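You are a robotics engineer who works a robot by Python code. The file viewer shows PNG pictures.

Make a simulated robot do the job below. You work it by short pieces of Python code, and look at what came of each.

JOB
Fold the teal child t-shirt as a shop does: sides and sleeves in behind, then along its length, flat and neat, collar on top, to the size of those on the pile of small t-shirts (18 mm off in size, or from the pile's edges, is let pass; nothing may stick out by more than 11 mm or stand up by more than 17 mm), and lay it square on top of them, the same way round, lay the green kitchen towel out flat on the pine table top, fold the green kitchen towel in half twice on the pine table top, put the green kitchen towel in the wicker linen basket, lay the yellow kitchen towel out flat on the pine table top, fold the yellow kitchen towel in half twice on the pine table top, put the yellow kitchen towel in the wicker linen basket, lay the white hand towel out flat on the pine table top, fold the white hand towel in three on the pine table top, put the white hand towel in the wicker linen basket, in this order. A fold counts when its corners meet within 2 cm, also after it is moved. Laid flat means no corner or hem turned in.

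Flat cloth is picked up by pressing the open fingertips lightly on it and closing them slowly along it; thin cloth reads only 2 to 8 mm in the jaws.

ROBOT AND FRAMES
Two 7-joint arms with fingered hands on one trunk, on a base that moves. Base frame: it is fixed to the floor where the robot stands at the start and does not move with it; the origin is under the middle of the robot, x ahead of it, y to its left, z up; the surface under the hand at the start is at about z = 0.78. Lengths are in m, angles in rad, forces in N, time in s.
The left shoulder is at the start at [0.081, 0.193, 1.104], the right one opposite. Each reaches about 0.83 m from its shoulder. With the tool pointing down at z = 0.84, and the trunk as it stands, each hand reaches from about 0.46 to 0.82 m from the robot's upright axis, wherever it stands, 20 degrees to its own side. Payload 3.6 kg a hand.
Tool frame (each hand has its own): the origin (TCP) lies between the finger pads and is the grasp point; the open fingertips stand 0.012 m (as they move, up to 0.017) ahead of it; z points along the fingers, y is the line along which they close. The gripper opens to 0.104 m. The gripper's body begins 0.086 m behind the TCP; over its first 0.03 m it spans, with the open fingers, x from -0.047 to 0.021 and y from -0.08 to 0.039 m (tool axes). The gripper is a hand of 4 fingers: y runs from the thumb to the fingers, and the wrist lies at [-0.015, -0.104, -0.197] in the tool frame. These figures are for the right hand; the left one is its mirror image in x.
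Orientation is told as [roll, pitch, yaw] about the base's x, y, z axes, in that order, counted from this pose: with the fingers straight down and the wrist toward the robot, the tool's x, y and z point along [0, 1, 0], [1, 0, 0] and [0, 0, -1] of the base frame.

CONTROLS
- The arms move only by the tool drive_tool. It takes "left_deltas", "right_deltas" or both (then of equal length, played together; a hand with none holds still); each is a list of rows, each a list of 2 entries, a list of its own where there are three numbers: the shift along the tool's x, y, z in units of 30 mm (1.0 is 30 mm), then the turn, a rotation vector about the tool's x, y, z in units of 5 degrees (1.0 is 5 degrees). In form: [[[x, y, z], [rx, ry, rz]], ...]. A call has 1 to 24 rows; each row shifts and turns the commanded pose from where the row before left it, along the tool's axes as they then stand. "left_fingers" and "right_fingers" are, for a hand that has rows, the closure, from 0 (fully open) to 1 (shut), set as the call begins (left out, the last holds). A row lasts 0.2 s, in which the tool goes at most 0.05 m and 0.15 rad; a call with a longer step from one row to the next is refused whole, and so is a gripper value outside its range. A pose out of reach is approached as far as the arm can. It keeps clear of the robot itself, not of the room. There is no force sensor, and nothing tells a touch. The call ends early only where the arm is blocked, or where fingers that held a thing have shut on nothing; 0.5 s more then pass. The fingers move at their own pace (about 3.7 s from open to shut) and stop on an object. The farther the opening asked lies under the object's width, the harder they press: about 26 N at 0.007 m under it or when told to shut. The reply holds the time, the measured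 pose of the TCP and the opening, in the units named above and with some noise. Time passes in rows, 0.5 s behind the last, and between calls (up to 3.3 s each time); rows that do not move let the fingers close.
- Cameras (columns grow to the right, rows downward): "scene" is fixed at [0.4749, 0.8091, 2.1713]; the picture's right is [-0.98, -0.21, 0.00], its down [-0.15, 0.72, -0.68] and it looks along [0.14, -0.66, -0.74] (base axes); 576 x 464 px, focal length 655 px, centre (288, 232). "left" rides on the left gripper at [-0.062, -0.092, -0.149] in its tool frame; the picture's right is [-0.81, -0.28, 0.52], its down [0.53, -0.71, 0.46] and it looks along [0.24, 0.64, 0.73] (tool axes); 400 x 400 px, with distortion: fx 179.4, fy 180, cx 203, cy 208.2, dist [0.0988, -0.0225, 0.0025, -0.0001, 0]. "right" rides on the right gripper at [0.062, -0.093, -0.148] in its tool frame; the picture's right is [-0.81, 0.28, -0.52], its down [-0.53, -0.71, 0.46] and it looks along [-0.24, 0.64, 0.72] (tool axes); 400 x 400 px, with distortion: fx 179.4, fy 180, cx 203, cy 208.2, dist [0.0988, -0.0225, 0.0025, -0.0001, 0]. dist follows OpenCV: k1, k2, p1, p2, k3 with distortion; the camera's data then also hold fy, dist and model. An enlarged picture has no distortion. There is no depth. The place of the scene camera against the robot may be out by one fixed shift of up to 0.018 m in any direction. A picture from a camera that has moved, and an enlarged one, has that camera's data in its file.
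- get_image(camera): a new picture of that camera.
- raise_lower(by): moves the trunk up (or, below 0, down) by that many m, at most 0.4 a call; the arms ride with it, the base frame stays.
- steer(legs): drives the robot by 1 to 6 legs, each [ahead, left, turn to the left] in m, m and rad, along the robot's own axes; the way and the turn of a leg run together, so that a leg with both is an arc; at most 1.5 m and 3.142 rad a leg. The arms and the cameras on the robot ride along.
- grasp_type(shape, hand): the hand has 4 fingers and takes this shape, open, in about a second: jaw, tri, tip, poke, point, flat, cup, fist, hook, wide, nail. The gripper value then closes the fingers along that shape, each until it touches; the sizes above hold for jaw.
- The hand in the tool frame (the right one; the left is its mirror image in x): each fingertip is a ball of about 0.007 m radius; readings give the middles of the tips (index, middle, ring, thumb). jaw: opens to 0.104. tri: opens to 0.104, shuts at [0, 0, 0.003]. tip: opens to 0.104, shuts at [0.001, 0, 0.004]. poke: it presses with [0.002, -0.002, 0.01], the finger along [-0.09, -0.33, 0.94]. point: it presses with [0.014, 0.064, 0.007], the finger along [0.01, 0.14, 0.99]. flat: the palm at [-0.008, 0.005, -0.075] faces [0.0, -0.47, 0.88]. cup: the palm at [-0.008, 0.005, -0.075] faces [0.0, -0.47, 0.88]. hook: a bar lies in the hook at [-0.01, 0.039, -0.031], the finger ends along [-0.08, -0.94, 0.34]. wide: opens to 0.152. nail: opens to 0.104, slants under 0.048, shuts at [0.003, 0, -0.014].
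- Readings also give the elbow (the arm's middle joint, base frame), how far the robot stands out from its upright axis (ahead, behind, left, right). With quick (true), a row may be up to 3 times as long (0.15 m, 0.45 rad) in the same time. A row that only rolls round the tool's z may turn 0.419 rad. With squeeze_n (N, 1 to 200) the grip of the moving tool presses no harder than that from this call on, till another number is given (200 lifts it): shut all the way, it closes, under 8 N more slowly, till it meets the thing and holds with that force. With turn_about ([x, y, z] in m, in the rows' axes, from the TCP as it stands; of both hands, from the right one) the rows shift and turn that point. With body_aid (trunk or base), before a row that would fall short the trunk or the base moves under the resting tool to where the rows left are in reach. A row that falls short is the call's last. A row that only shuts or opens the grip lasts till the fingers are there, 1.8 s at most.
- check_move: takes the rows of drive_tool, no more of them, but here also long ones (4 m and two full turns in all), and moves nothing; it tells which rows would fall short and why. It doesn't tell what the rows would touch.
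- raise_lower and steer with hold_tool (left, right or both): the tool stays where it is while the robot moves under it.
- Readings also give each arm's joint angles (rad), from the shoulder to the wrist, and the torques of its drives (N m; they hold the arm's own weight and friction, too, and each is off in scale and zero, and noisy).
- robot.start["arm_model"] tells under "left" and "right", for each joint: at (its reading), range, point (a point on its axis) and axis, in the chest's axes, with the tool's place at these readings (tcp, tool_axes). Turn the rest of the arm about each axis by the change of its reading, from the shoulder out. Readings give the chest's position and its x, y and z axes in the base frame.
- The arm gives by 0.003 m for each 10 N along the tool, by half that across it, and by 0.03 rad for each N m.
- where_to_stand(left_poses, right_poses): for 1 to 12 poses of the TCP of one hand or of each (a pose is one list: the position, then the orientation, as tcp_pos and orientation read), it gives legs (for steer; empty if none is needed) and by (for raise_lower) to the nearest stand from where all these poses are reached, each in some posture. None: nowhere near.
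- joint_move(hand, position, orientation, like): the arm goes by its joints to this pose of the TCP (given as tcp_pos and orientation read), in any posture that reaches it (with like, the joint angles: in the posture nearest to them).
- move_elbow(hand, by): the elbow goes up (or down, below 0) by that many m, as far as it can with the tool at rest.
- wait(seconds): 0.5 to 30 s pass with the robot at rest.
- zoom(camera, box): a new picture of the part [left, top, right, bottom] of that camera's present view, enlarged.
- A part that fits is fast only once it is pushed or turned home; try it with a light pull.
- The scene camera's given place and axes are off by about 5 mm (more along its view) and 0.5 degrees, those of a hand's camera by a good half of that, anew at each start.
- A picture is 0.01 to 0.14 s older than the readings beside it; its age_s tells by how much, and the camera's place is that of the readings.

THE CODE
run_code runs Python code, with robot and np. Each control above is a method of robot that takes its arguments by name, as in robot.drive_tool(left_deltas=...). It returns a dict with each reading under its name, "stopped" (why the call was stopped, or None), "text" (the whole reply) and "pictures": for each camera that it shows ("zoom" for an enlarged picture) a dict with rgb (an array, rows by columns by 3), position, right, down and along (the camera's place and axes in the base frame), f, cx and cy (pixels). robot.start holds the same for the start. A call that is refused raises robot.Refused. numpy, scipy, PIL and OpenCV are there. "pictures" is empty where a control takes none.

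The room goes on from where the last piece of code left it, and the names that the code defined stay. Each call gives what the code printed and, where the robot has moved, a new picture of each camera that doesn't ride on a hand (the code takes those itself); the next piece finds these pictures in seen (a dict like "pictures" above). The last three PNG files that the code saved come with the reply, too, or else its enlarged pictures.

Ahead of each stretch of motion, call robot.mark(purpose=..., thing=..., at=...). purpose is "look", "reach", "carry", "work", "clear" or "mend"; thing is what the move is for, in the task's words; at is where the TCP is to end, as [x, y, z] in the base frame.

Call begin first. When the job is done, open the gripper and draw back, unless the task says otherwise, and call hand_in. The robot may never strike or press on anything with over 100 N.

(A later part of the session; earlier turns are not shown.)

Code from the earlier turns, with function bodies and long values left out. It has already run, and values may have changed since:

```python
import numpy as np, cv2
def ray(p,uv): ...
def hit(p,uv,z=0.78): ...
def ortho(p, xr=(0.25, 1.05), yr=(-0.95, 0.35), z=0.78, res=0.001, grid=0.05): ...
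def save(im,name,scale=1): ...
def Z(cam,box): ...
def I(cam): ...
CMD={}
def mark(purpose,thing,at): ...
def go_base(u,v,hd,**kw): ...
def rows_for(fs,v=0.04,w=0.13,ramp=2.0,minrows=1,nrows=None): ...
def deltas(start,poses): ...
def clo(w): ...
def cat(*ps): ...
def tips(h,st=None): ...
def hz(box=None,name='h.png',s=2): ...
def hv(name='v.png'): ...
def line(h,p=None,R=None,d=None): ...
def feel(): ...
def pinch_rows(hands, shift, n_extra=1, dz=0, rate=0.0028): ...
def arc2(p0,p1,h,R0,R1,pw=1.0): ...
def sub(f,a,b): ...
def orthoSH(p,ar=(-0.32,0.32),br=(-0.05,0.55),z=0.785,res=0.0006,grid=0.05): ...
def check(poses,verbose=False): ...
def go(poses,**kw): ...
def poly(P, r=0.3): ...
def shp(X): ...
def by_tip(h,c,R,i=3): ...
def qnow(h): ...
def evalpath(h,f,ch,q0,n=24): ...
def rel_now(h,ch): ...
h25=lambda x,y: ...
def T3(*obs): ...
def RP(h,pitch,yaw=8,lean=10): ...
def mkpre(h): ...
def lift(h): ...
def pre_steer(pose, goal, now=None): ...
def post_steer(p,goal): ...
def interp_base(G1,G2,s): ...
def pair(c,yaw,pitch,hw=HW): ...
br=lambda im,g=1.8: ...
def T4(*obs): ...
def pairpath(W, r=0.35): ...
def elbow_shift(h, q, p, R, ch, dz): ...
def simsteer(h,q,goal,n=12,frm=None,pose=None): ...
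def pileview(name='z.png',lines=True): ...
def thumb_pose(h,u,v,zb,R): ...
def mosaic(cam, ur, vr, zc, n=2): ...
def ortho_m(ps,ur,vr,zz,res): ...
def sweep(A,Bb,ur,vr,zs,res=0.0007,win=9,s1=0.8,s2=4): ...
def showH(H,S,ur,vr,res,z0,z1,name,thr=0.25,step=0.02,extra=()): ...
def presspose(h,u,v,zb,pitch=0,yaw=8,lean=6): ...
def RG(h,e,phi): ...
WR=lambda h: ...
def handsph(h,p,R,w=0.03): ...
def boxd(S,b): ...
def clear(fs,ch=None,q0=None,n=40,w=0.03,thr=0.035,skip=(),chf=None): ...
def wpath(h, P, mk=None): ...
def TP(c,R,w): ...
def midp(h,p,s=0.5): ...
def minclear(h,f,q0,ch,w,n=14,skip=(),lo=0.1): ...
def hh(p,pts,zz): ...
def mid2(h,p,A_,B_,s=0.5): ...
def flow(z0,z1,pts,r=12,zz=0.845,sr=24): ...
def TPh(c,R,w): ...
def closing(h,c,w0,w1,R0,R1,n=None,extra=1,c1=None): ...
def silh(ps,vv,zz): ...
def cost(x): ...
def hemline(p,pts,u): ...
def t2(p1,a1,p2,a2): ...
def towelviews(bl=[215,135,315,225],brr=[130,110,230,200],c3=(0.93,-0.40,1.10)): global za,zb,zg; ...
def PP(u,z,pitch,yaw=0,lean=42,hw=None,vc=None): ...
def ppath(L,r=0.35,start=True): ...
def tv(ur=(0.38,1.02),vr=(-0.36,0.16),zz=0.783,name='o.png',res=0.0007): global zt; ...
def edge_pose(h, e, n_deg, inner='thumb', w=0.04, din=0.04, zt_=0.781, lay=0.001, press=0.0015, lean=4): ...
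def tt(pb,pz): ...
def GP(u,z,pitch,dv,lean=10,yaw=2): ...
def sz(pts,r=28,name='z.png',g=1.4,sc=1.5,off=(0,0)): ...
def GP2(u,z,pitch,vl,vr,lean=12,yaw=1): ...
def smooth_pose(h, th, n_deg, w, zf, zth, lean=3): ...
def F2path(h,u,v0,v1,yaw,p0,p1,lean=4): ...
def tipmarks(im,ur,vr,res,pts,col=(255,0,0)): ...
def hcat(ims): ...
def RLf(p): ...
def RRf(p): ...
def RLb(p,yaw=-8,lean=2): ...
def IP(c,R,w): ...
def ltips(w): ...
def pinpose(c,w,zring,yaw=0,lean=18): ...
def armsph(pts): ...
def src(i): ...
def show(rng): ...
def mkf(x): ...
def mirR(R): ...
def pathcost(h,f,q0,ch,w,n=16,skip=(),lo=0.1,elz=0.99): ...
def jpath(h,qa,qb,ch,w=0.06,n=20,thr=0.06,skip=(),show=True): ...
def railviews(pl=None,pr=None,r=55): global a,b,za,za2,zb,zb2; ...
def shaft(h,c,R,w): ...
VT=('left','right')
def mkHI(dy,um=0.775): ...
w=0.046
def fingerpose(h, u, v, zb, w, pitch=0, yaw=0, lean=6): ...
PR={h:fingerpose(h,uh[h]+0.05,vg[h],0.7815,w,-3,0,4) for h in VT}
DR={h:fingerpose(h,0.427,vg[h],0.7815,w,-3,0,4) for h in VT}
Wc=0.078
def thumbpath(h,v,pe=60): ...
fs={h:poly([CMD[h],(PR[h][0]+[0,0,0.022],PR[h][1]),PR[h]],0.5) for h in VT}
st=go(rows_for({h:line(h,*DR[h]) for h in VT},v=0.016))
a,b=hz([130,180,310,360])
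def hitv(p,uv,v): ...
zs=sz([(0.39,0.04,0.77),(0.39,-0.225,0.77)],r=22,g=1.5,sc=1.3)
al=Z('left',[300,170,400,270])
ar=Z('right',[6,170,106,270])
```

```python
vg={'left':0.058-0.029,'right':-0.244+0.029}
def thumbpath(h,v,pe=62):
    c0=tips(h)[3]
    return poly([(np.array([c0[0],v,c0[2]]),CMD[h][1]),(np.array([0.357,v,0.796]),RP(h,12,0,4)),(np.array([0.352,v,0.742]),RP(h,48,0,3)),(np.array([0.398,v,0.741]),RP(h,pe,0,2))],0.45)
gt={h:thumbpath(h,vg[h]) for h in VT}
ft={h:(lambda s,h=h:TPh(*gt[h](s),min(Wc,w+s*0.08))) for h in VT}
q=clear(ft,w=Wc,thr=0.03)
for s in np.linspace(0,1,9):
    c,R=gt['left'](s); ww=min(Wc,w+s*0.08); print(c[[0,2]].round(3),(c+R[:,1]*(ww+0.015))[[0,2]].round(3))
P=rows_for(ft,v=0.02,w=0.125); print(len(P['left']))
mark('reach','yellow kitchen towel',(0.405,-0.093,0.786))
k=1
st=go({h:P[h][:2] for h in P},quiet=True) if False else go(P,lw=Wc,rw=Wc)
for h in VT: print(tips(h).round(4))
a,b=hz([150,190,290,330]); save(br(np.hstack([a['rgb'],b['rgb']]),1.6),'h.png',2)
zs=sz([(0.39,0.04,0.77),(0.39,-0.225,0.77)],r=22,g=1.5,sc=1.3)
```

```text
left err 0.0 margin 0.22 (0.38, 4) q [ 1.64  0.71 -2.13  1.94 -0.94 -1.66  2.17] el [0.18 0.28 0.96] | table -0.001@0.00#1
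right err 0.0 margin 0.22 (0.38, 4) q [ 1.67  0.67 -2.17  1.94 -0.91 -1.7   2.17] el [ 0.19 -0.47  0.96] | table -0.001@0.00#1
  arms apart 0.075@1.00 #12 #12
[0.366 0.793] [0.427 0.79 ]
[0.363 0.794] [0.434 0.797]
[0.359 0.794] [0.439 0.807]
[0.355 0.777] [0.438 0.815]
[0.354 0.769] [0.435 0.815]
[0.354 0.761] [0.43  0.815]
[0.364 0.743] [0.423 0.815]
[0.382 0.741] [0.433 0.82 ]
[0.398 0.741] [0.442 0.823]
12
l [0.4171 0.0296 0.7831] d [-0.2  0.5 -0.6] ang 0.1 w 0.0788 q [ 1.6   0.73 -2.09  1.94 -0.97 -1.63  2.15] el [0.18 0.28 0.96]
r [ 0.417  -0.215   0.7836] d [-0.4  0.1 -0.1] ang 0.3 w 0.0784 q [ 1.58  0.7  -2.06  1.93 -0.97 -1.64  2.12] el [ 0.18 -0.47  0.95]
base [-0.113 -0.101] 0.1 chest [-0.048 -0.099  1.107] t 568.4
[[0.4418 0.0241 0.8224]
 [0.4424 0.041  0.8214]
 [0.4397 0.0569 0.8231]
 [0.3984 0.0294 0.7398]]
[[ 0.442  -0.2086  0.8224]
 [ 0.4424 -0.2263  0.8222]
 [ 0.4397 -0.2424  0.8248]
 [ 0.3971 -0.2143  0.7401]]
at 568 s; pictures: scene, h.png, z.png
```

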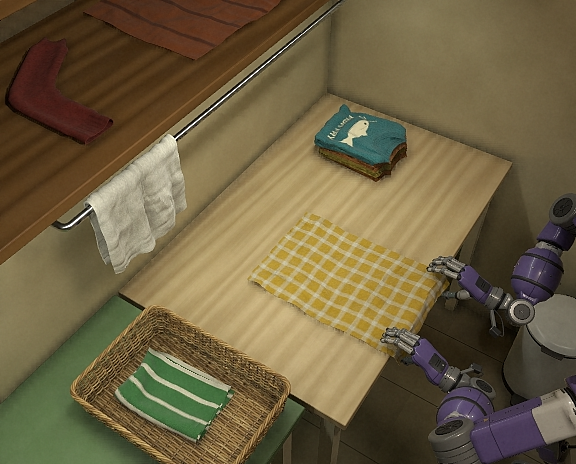

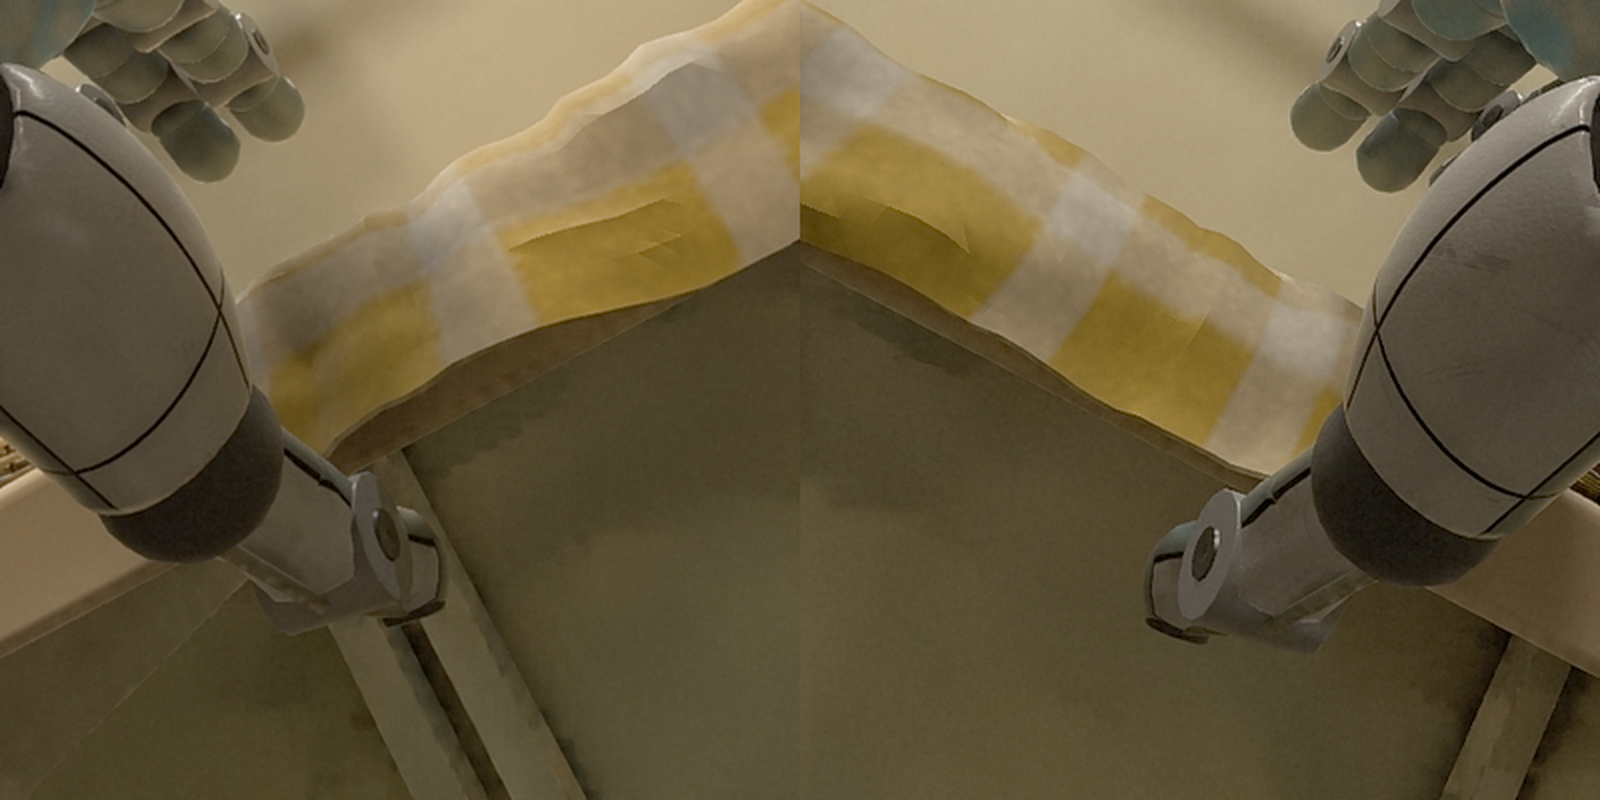

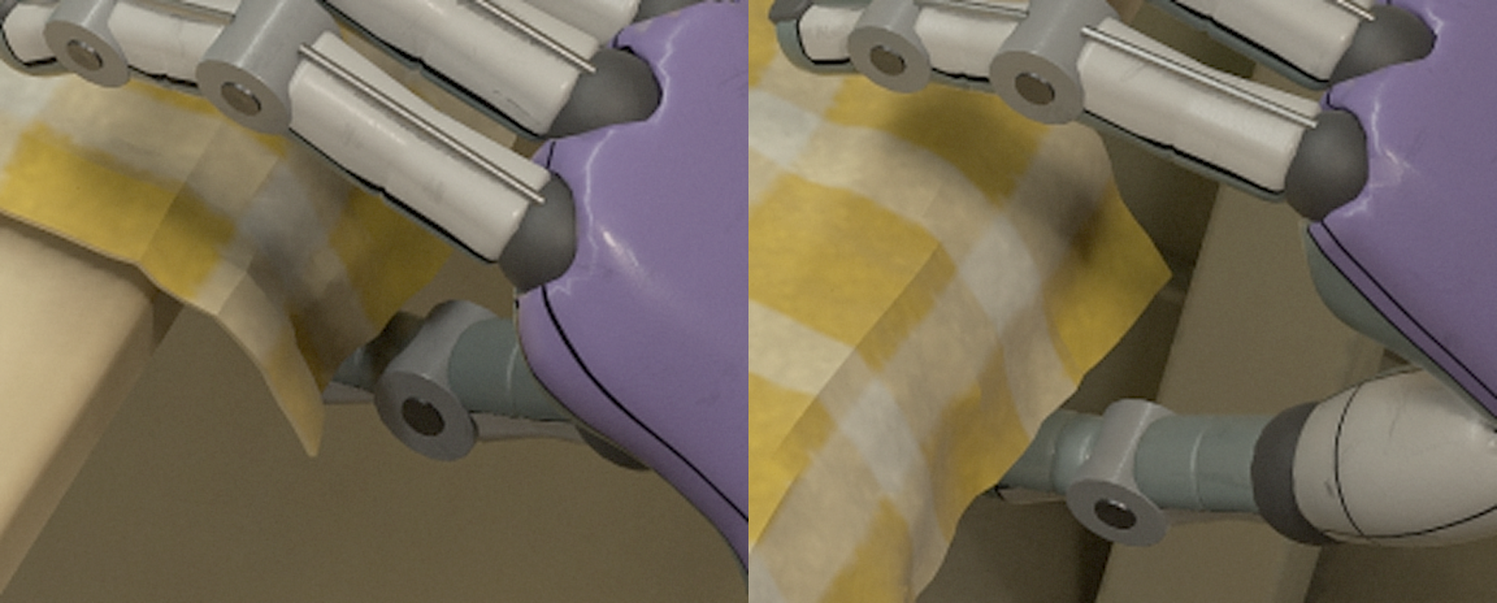

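```python
Rc={h:CMD[h][1] for h in VT}
st=go({h:[TPh(np.array([0.403,vg[h],0.743]),Rc[h],Wc)] for h in VT},quiet=True)
P={h:closing(h,(0.403,vg[h],0.743),Wc,0.022,Rc[h],Rc[h],extra=0,c1=(0.400,vg[h],0.776)) for h in VT}
st=go(P,lw=0.022,rw=0.022)
for h in VT: print(tips(h).round(4))
a,b=hz([150,190,290,330]); save(br(np.hstack([a['rgb'],b['rgb']]),1.6),'h.png',2)
zs=sz([(0.395,0.04,0.78),(0.395,-0.225,0.78)],r=22,g=1.5,sc=1.3)
```

```text
l [0.4063 0.0287 0.7939] d [ 0.1 -0.4 -0.1] ang 0.1 w 0.0215 q [ 1.59  0.74 -2.09  1.98 -0.98 -1.65  2.13] el [0.17 0.29 0.96]
r [ 0.4061 -0.215   0.7935] d [-0.1  0.1 -0.5] ang 0.2 w 0.0226 q [ 1.56  0.72 -2.06  1.97 -0.98 -1.66  2.1 ] el [ 0.17 -0.48  0.96]
base [-0.113 -0.101] 0.1 chest [-0.049 -0.099  1.114] t 571.8
[[0.4174 0.0231 0.8089]
 [0.4185 0.0393 0.8069]
 [0.4157 0.0561 0.8105]
 [0.3998 0.0291 0.7755]]
[[ 0.4177 -0.2085  0.8075]
 [ 0.418  -0.2254  0.8074]
 [ 0.4144 -0.2431  0.8091]
 [ 0.3991 -0.2151  0.7747]]
at 572 s; pictures: scene, h.png, z.png
```

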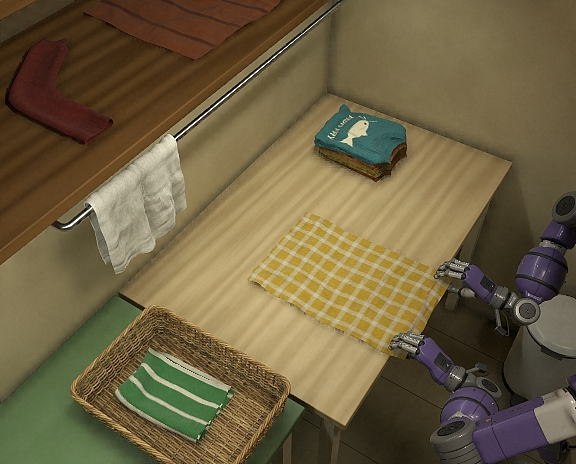

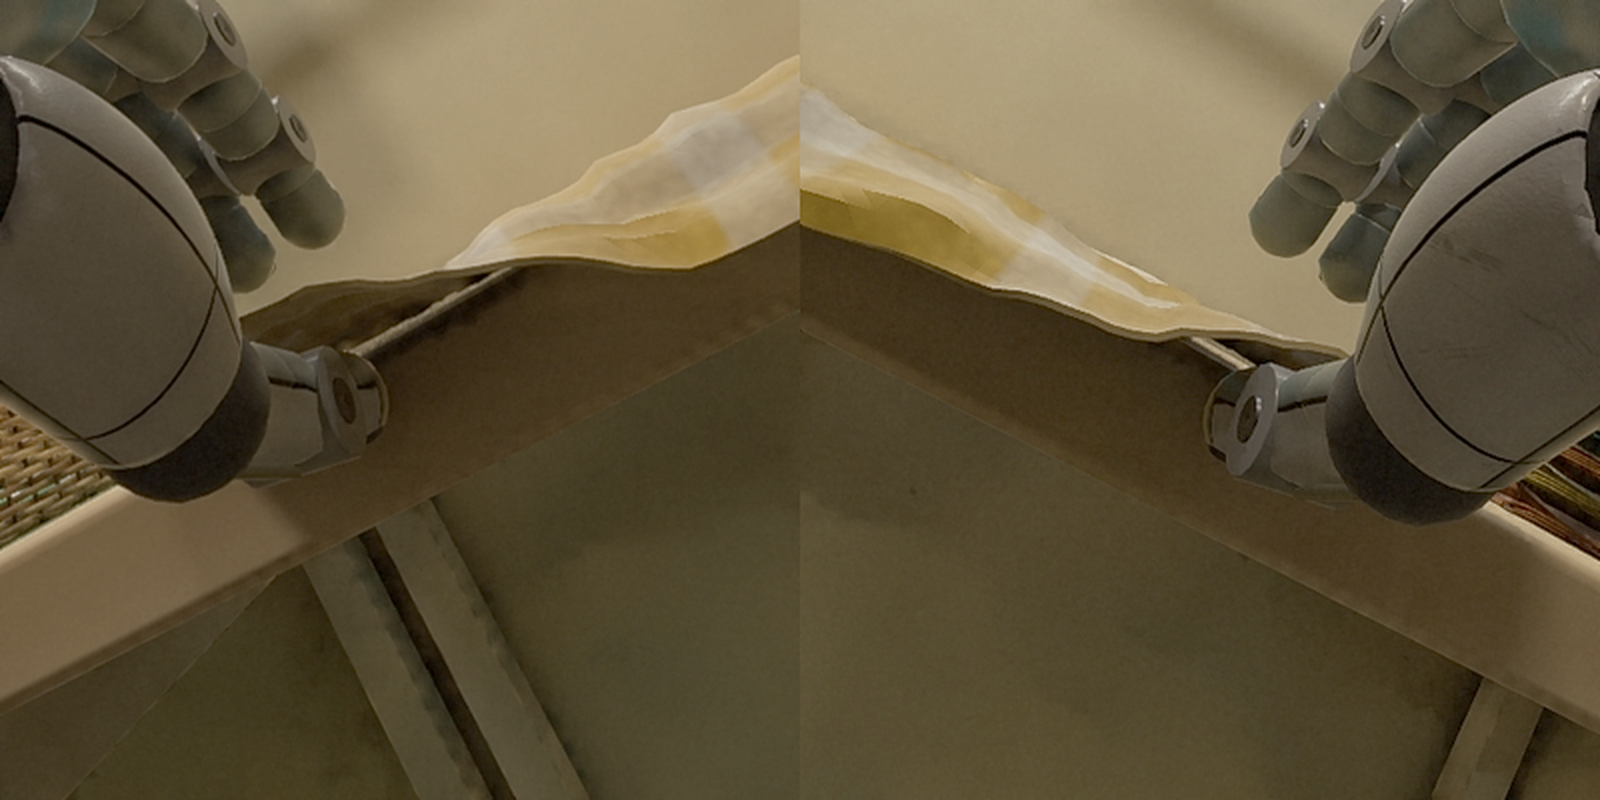

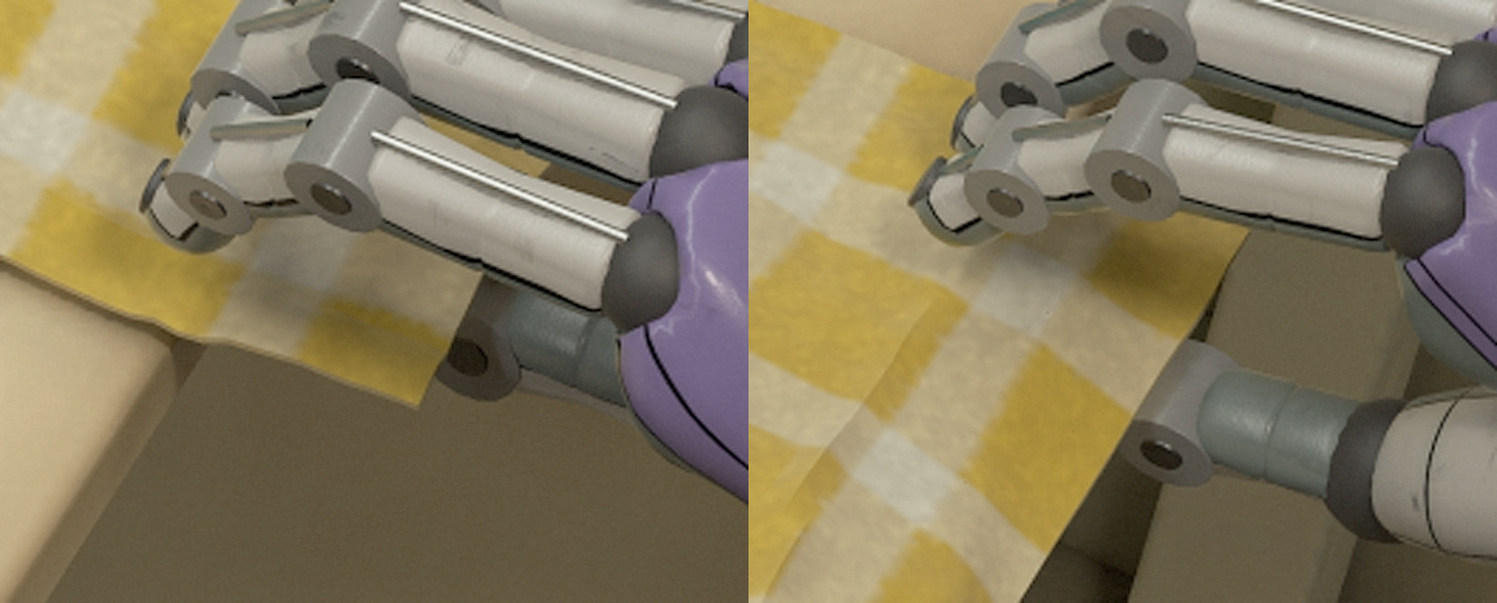

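```python
P={h:closing(h,(0.400,vg[h],0.776),0.022,0.0,Rc[h],Rc[h],n=4,extra=2,c1=(0.401,vg[h],0.784)) for h in VT}
st=go(P,lw=0.0,rw=0.0,quiet=True); feel()
def FP_(u,z,pitch,lean=6,dv=0.0,sp=0.0): return {h:(np.array([u,vg[h]+dv+s_*sp,z]),RP(h,pitch,0,lean)) for h,s_ in(('left',1),('right',-1))}
fs=ppath([FP_(0.465,0.845,30,4),FP_(0.54,0.92,4),FP_(0.615,0.985,-6,sp=0.0005)],0.45)
q=clear(fs,w=0,thr=0.03,skip=('table',))
mark('work','yellow kitchen towel',(0.82,-0.093,0.80))
st=go(rows_for(fs,v=0.024,w=0.125)); feel()
a,b=hv(); zt=tv(ur=(0.40,0.92),vr=(-0.34,0.14))
```

```text
l tips [[-6.0, 1.9, 3.7], [12.2, 1.2, 3.6], [27.6, -0.1, 0.7], [2.1, -6.5, 3.1]] tq [10.6, 2.87, 3.72, 2.91, -0.45, -0.57, 0.05] tipz [0.7847 0.7839 0.7838 0.7775]
r tips [[7.9, 4.1, 5.5], [-11.2, 0.3, 4.0], [-27.5, -0.5, 0.9], [0.7, -5.1, 4.5]] tq [8.95, 1.73, 3.44, 4.24, -0.82, -0.5, 0.13] tipz [0.7863 0.7833 0.7838 0.7785]
left err 0.0 margin 0.35 (0.0, 6) q [ 2.35  0.35 -1.72  0.84  1.58 -1.13  0.56] el [0.26 0.17 1.16] | 
right err 0.0 margin 0.34 (0.0, 6) q [ 2.32  0.33 -1.66  0.84  1.52 -1.15  0.58] el [ 0.27 -0.37  1.16] | 
  arms apart 0.075@0.00 #12 #12
l [0.6161 0.0296 0.9843] d [ 1.1  0.1 -0.7] ang 0.2 w 0.0 q [ 2.34  0.35 -1.72  0.84  1.58 -1.12  0.56] el [0.27 0.17 1.16]
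r [ 0.6161 -0.2157  0.9846] d [ 1.1 -0.2 -0.4] ang 0.2 w 0.0 q [ 2.31  0.33 -1.64  0.83  1.51 -1.16  0.57] el [ 0.27 -0.36  1.16]
base [-0.113 -0.101] 0.1 chest [-0.049 -0.099  1.116] t 577.7
l tips [[-6.6, 2.2, 4.0], [12.8, 2.3, 4.2], [27.6, -0.1, 0.7], [1.7, -4.1, 3.1]] tq [19.86, 0.39, 4.46, -0.67, 0.09, 0.53, 0.09] tipz [0.9738 0.9716 0.9737 0.9745]
r tips [[8.0, 6.3, 5.6], [-10.7, 1.3, 4.9], [-27.5, -0.5, 0.9], [0.7, -1.8, 3.6]] tq [15.94, -0.48, 4.14, 0.06, -0.06, 0.51, 0.06] tipz [0.9722 0.9715 0.9738 0.9743]
at 578 s; pictures: scene, v.png, o.png
```

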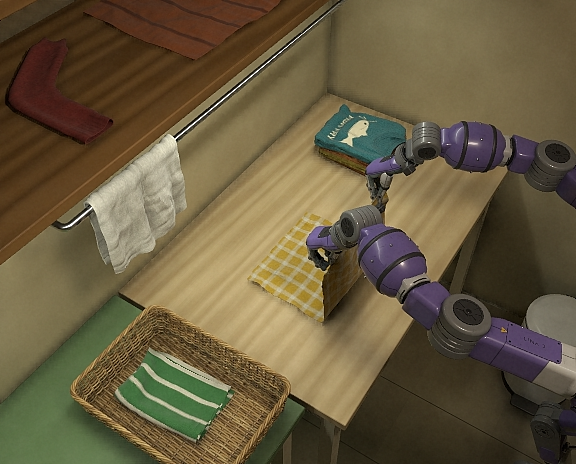

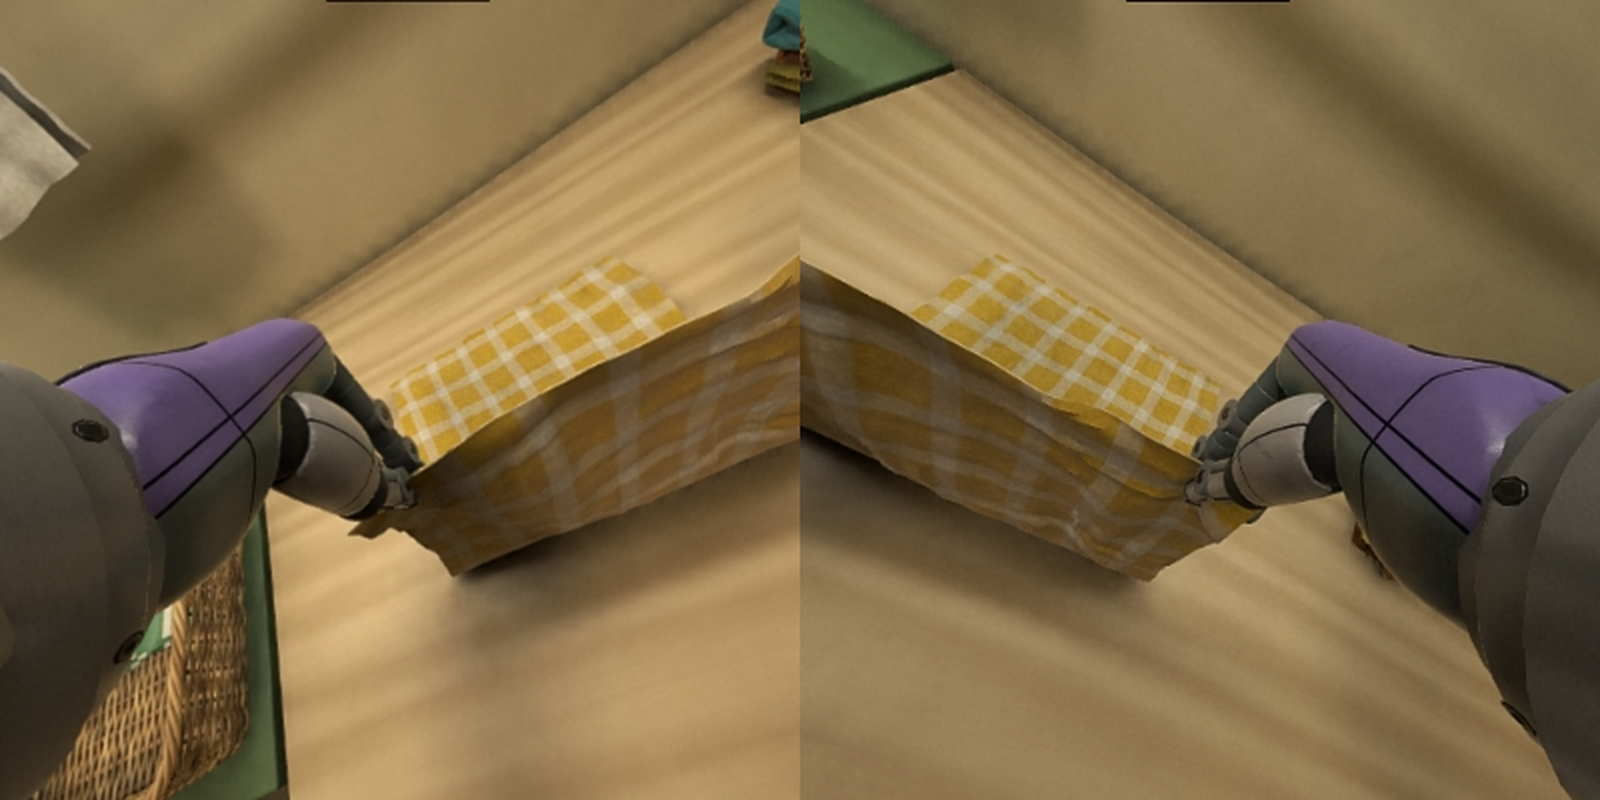

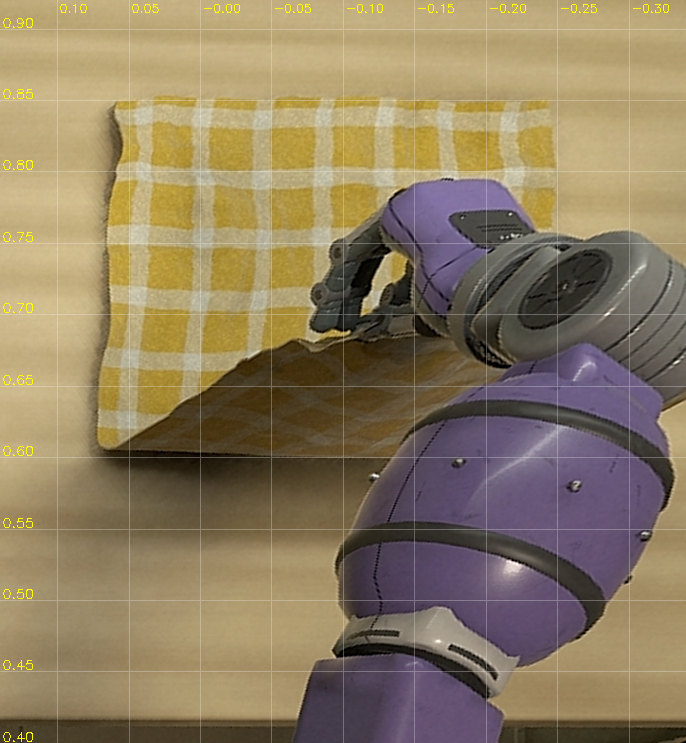

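```python
st=go_base(0.165,-0.096,0,hold_tool='both'); print(st.get('stopped'))
fs=ppath([FP_(0.66,0.955,-12,sp=0.0005),FP_(0.797,0.818,-22,sp=0.0005)],0.4)
q=clear(fs,w=0,thr=0.03,skip=('table',))
st=go(rows_for(fs,v=0.024,w=0.125)); feel()
a,b=hz([150,150,310,310]); save(br(np.hstack([a['rgb'],b['rgb']]),1.3),'h.png',2)
zt=tv(ur=(0.55,0.92),vr=(-0.32,0.12),zz=0.785,res=0.0005)
a=I('left'); b=I('right')
oa=ortho(a,(0.70,0.90),(-0.28,0.10),0.785,0.0005,0.02); ob=ortho(b,(0.70,0.90),(-0.28,0.10),0.785,0.0005,0.02); save(br(np.vstack([oa,ob]),1.3),'h2.png',1.3)
```

```text
l [0.6202 0.0303 0.9844] d [0. 0. 0.] ang 0.0 w 0.0 q [ 2.61  0.95 -1.78  2.3   1.38 -1.32  1.42] el [0.43 0.34 1.19]
r [ 0.6204 -0.215   0.9846] d [0. 0. 0.] ang 0.0 w 0.0 q [ 2.54  0.95 -1.7   2.3   1.37 -1.36  1.42] el [ 0.44 -0.52  1.18]
base [ 0.166 -0.095] 0.0 chest [ 0.234 -0.094  1.114] t 584.3
None
left err 0.0 margin 0.22 (0.0, 4) q [ 2.16  0.49 -1.85  1.2   1.58 -1.07  0.79] el [0.54 0.22 1.1 ] | 
right err 0.0 margin 0.22 (0.0, 4) q [ 2.13  0.5  -1.79  1.21  1.53 -1.11  0.79] el [ 0.54 -0.41  1.1 ] | 
  arms apart 0.097@0.93 #12 #12
l [0.7966 0.0296 0.8182] d [-0.4  0.1  0.2] ang 0.3 w 0.0 q [ 2.16  0.5  -1.84  1.21  1.56 -1.08  0.79] el [0.54 0.22 1.1 ]
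r [ 0.7968 -0.2148  0.8184] d [-0.2  0.7  0.4] ang 0.2 w 0.0 q [ 2.12  0.51 -1.76  1.21  1.51 -1.12  0.79] el [ 0.54 -0.41  1.09]
base [ 0.166 -0.095] 0.0 chest [ 0.234 -0.094  1.113] t 587.4
l tips [[-6.6, 2.2, 4.0], [12.8, 2.3, 4.2], [27.6, -0.1, 0.7], [1.7, -4.1, 3.1]] tq [18.72, 0.59, 5.4, -0.39, 0.06, 0.38, 0.09] tipz [0.8073 0.8052 0.8079 0.8097]
r tips [[7.6, 6.9, 5.0], [-10.7, 1.3, 4.9], [-27.5, -0.5, 0.9], [1.3, -1.9, 3.1]] tq [15.23, 0.24, 4.65, 0.32, -0.14, 0.38, 0.11] tipz [0.805  0.8053 0.808  0.8094]
at 588 s; pictures: scene, h.png, o.png, h2.png
```

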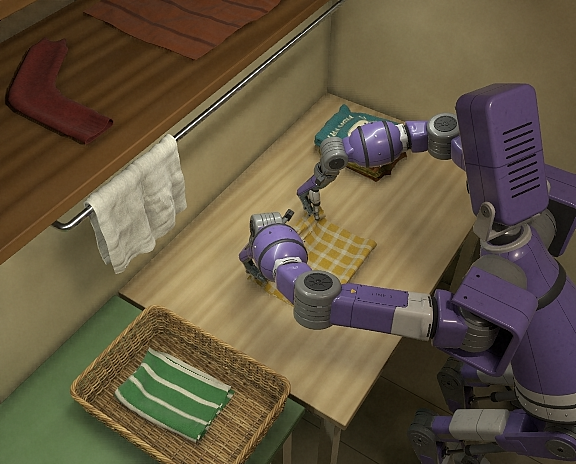

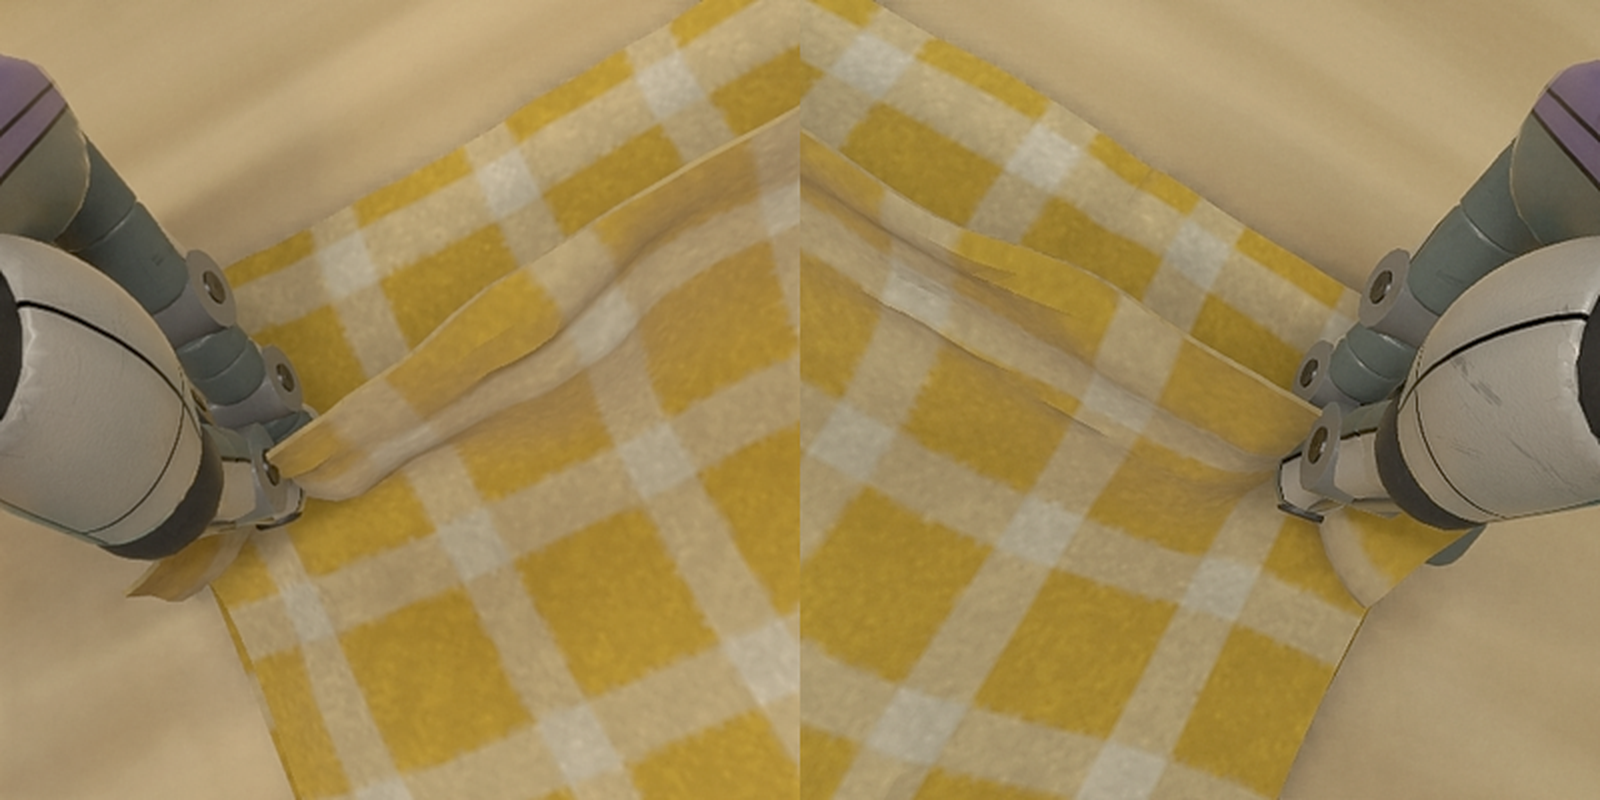

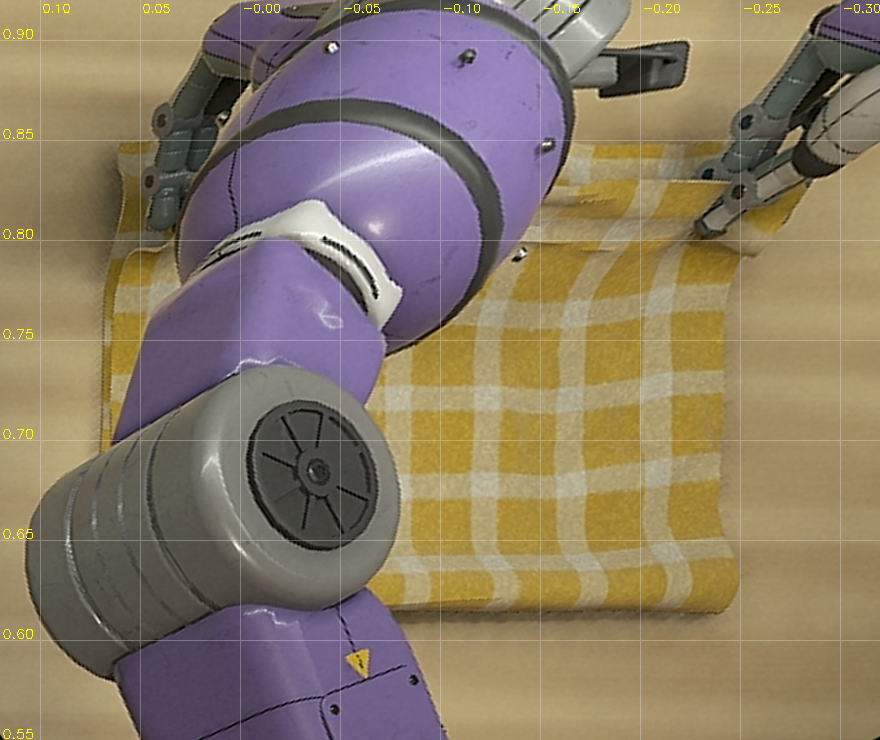

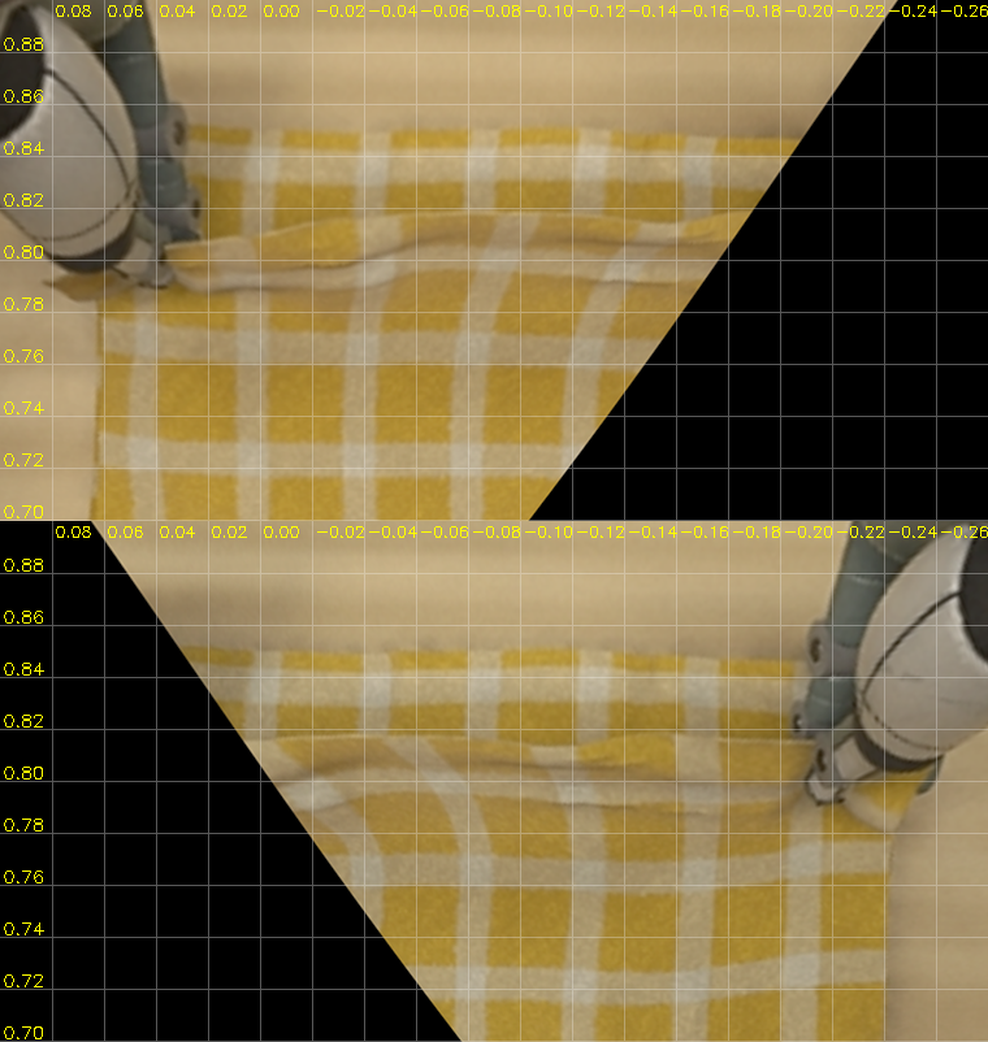

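```python
fs=ppath([FP_(0.8165,0.802,-24,sp=0.0005)],0.4)
st=go(rows_for(fs,v=0.01,w=0.125))
a=I('left'); b=I('right')
oa=ortho(a,(0.70,0.90),(-0.28,0.10),0.785,0.0005,0.02); ob=ortho(b,(0.70,0.90),(-0.28,0.10),0.785,0.0005,0.02); save(br(np.vstack([oa,ob]),1.3),'h2.png',1.3)
zt=tv(ur=(0.55,0.92),vr=(-0.32,0.12),zz=0.785,res=0.0005)
```

```text
l [0.8163 0.0297 0.8017] d [-0.2  0.2 -0.3] ang 0.3 w 0.0 q [ 2.1   0.4  -1.8   0.99  1.62 -1.1   0.65] el [0.55 0.19 1.08]
r [ 0.8158 -0.2156  0.8021] d [-0.7 -0.1  0.1] ang 0.1 w 0.0 q [ 2.07  0.41 -1.74  1.    1.56 -1.14  0.66] el [ 0.55 -0.38  1.08]
base [ 0.166 -0.095] 0.0 chest [ 0.234 -0.094  1.113] t 589.0
at 590 s; pictures: scene, h2.png, o.png
```

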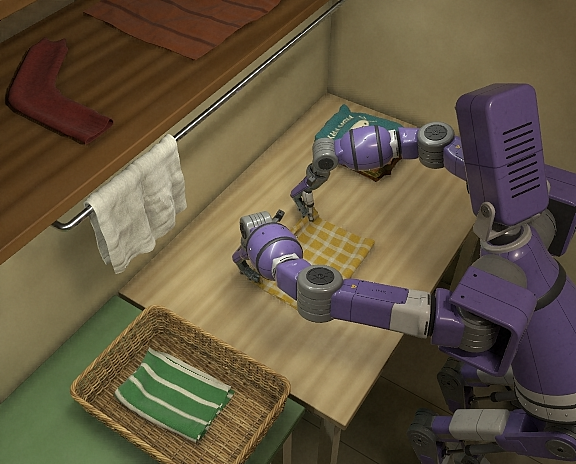

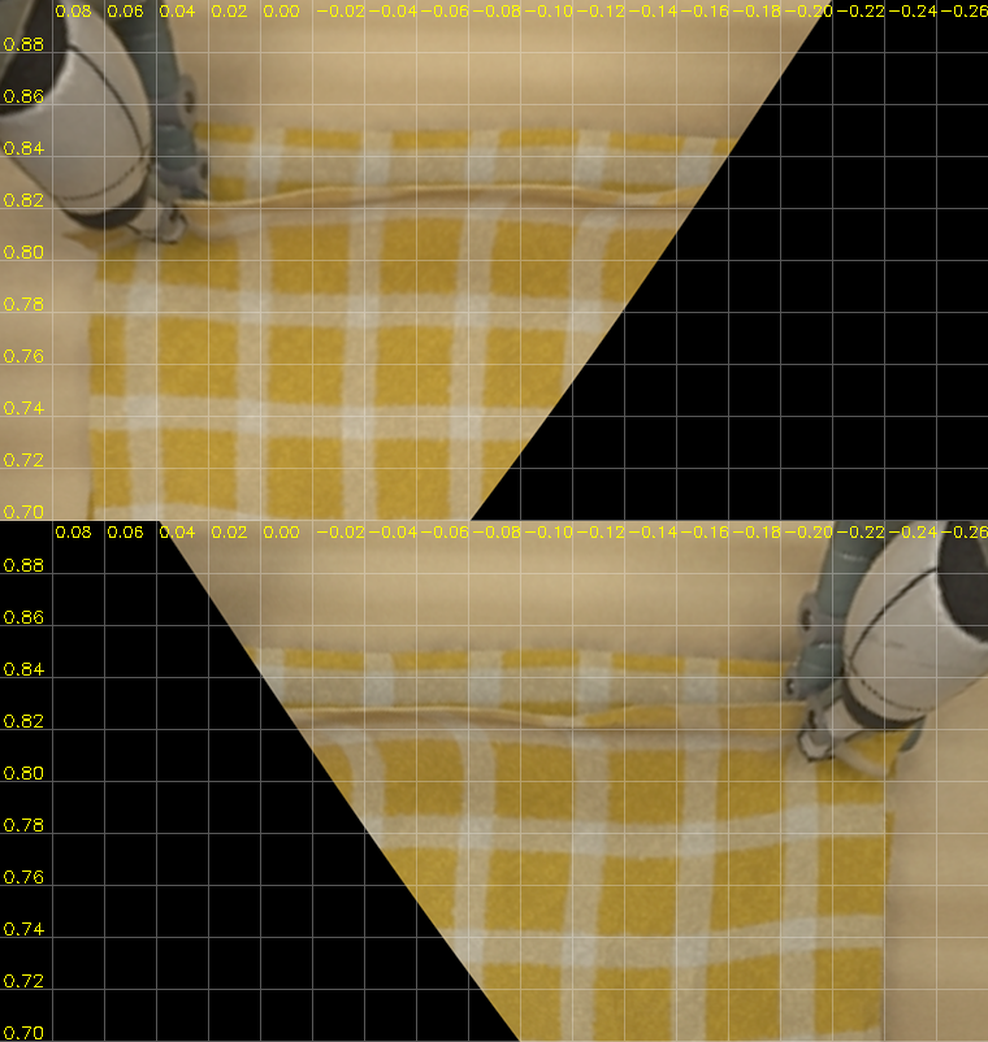

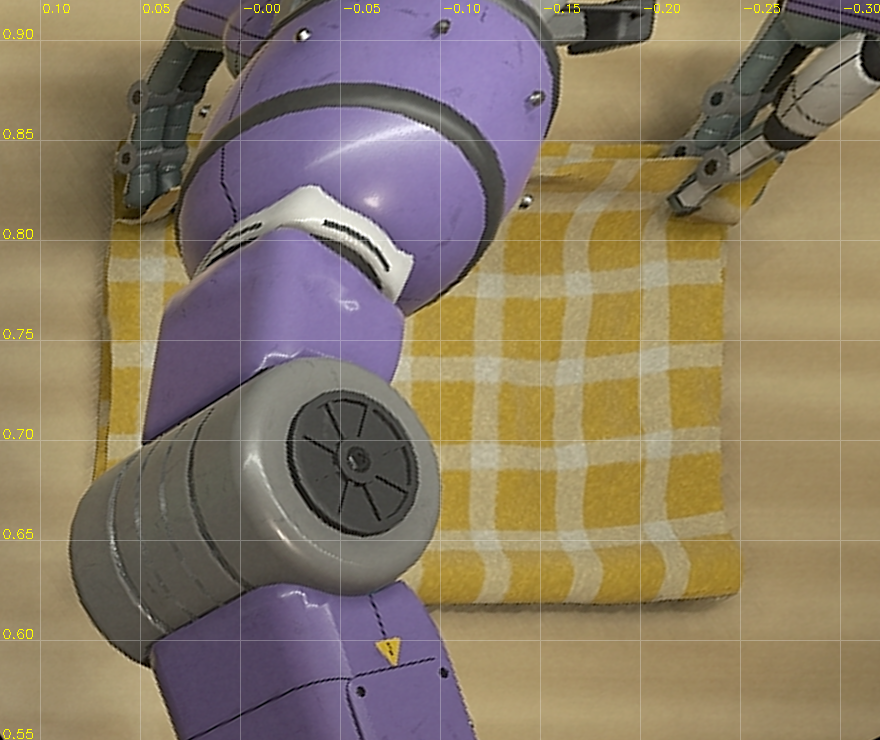

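```python
th={h:CMD[h][0]+CMD[h][1]@np.array([0,-0.0078,0.003]) for h in VT}; print(th)
mark('clear','yellow kitchen towel',(0.84,-0.093,0.815))
P={h:closing(h,th[h],0.0,0.046,CMD[h][1],RP(h,12,0,6),n=8,extra=1,c1=th[h]+[0.002,0,0.003]) for h in VT}
st=go(P,lw=0.046,rw=0.046); feel()
a,b=hz([130,160,310,340]); save(br(np.hstack([a['rgb'],b['rgb']]),1.3),'h.png',2)
zs=sz([(0.84,0.05,0.79),(0.84,-0.235,0.79)],r=22,g=1.1,sc=1.3)
```

```text
{'left': array([0.80816082, 0.02918641, 0.80244692]), 'right': array([ 0.80816082, -0.21518641,  0.80244692])}
l [0.8394 0.0301 0.8137] d [-0.3  0.6 -1.1] ang 0.1 w 0.0456 q [ 2.1   0.65 -1.92  1.58  0.62 -0.78  1.5 ] el [0.51 0.27 1.09]
r [ 0.8399 -0.2148  0.8152] d [0.2 0.7 0.4] ang 0.2 w 0.046 q [ 2.06  0.66 -1.84  1.58  0.61 -0.81  1.46] el [ 0.51 -0.46  1.08]
base [ 0.166 -0.095] 0.0 chest [ 0.234 -0.094  1.115] t 592.5
l tips [[-6.4, 30.0, 4.6], [10.3, 31.2, 3.8], [27.9, 31.6, -0.8], [0.1, -31.0, 3.1]] tq [16.42, -0.33, 6.3, -0.17, -0.27, 0.31, 0.04] tipz [0.8092 0.8085 0.8113 0.7972]
r tips [[6.6, 30.0, 4.1], [-12.0, 30.0, 3.6], [-26.6, 29.6, 0.3], [-0.5, -30.7, 3.2]] tq [14.01, -0.18, 5.47, 0.94, -0.52, 0.21, 0.09] tipz [0.8112 0.8098 0.8114 0.7985]
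at 592 s; pictures: scene, h.png, z.png
```

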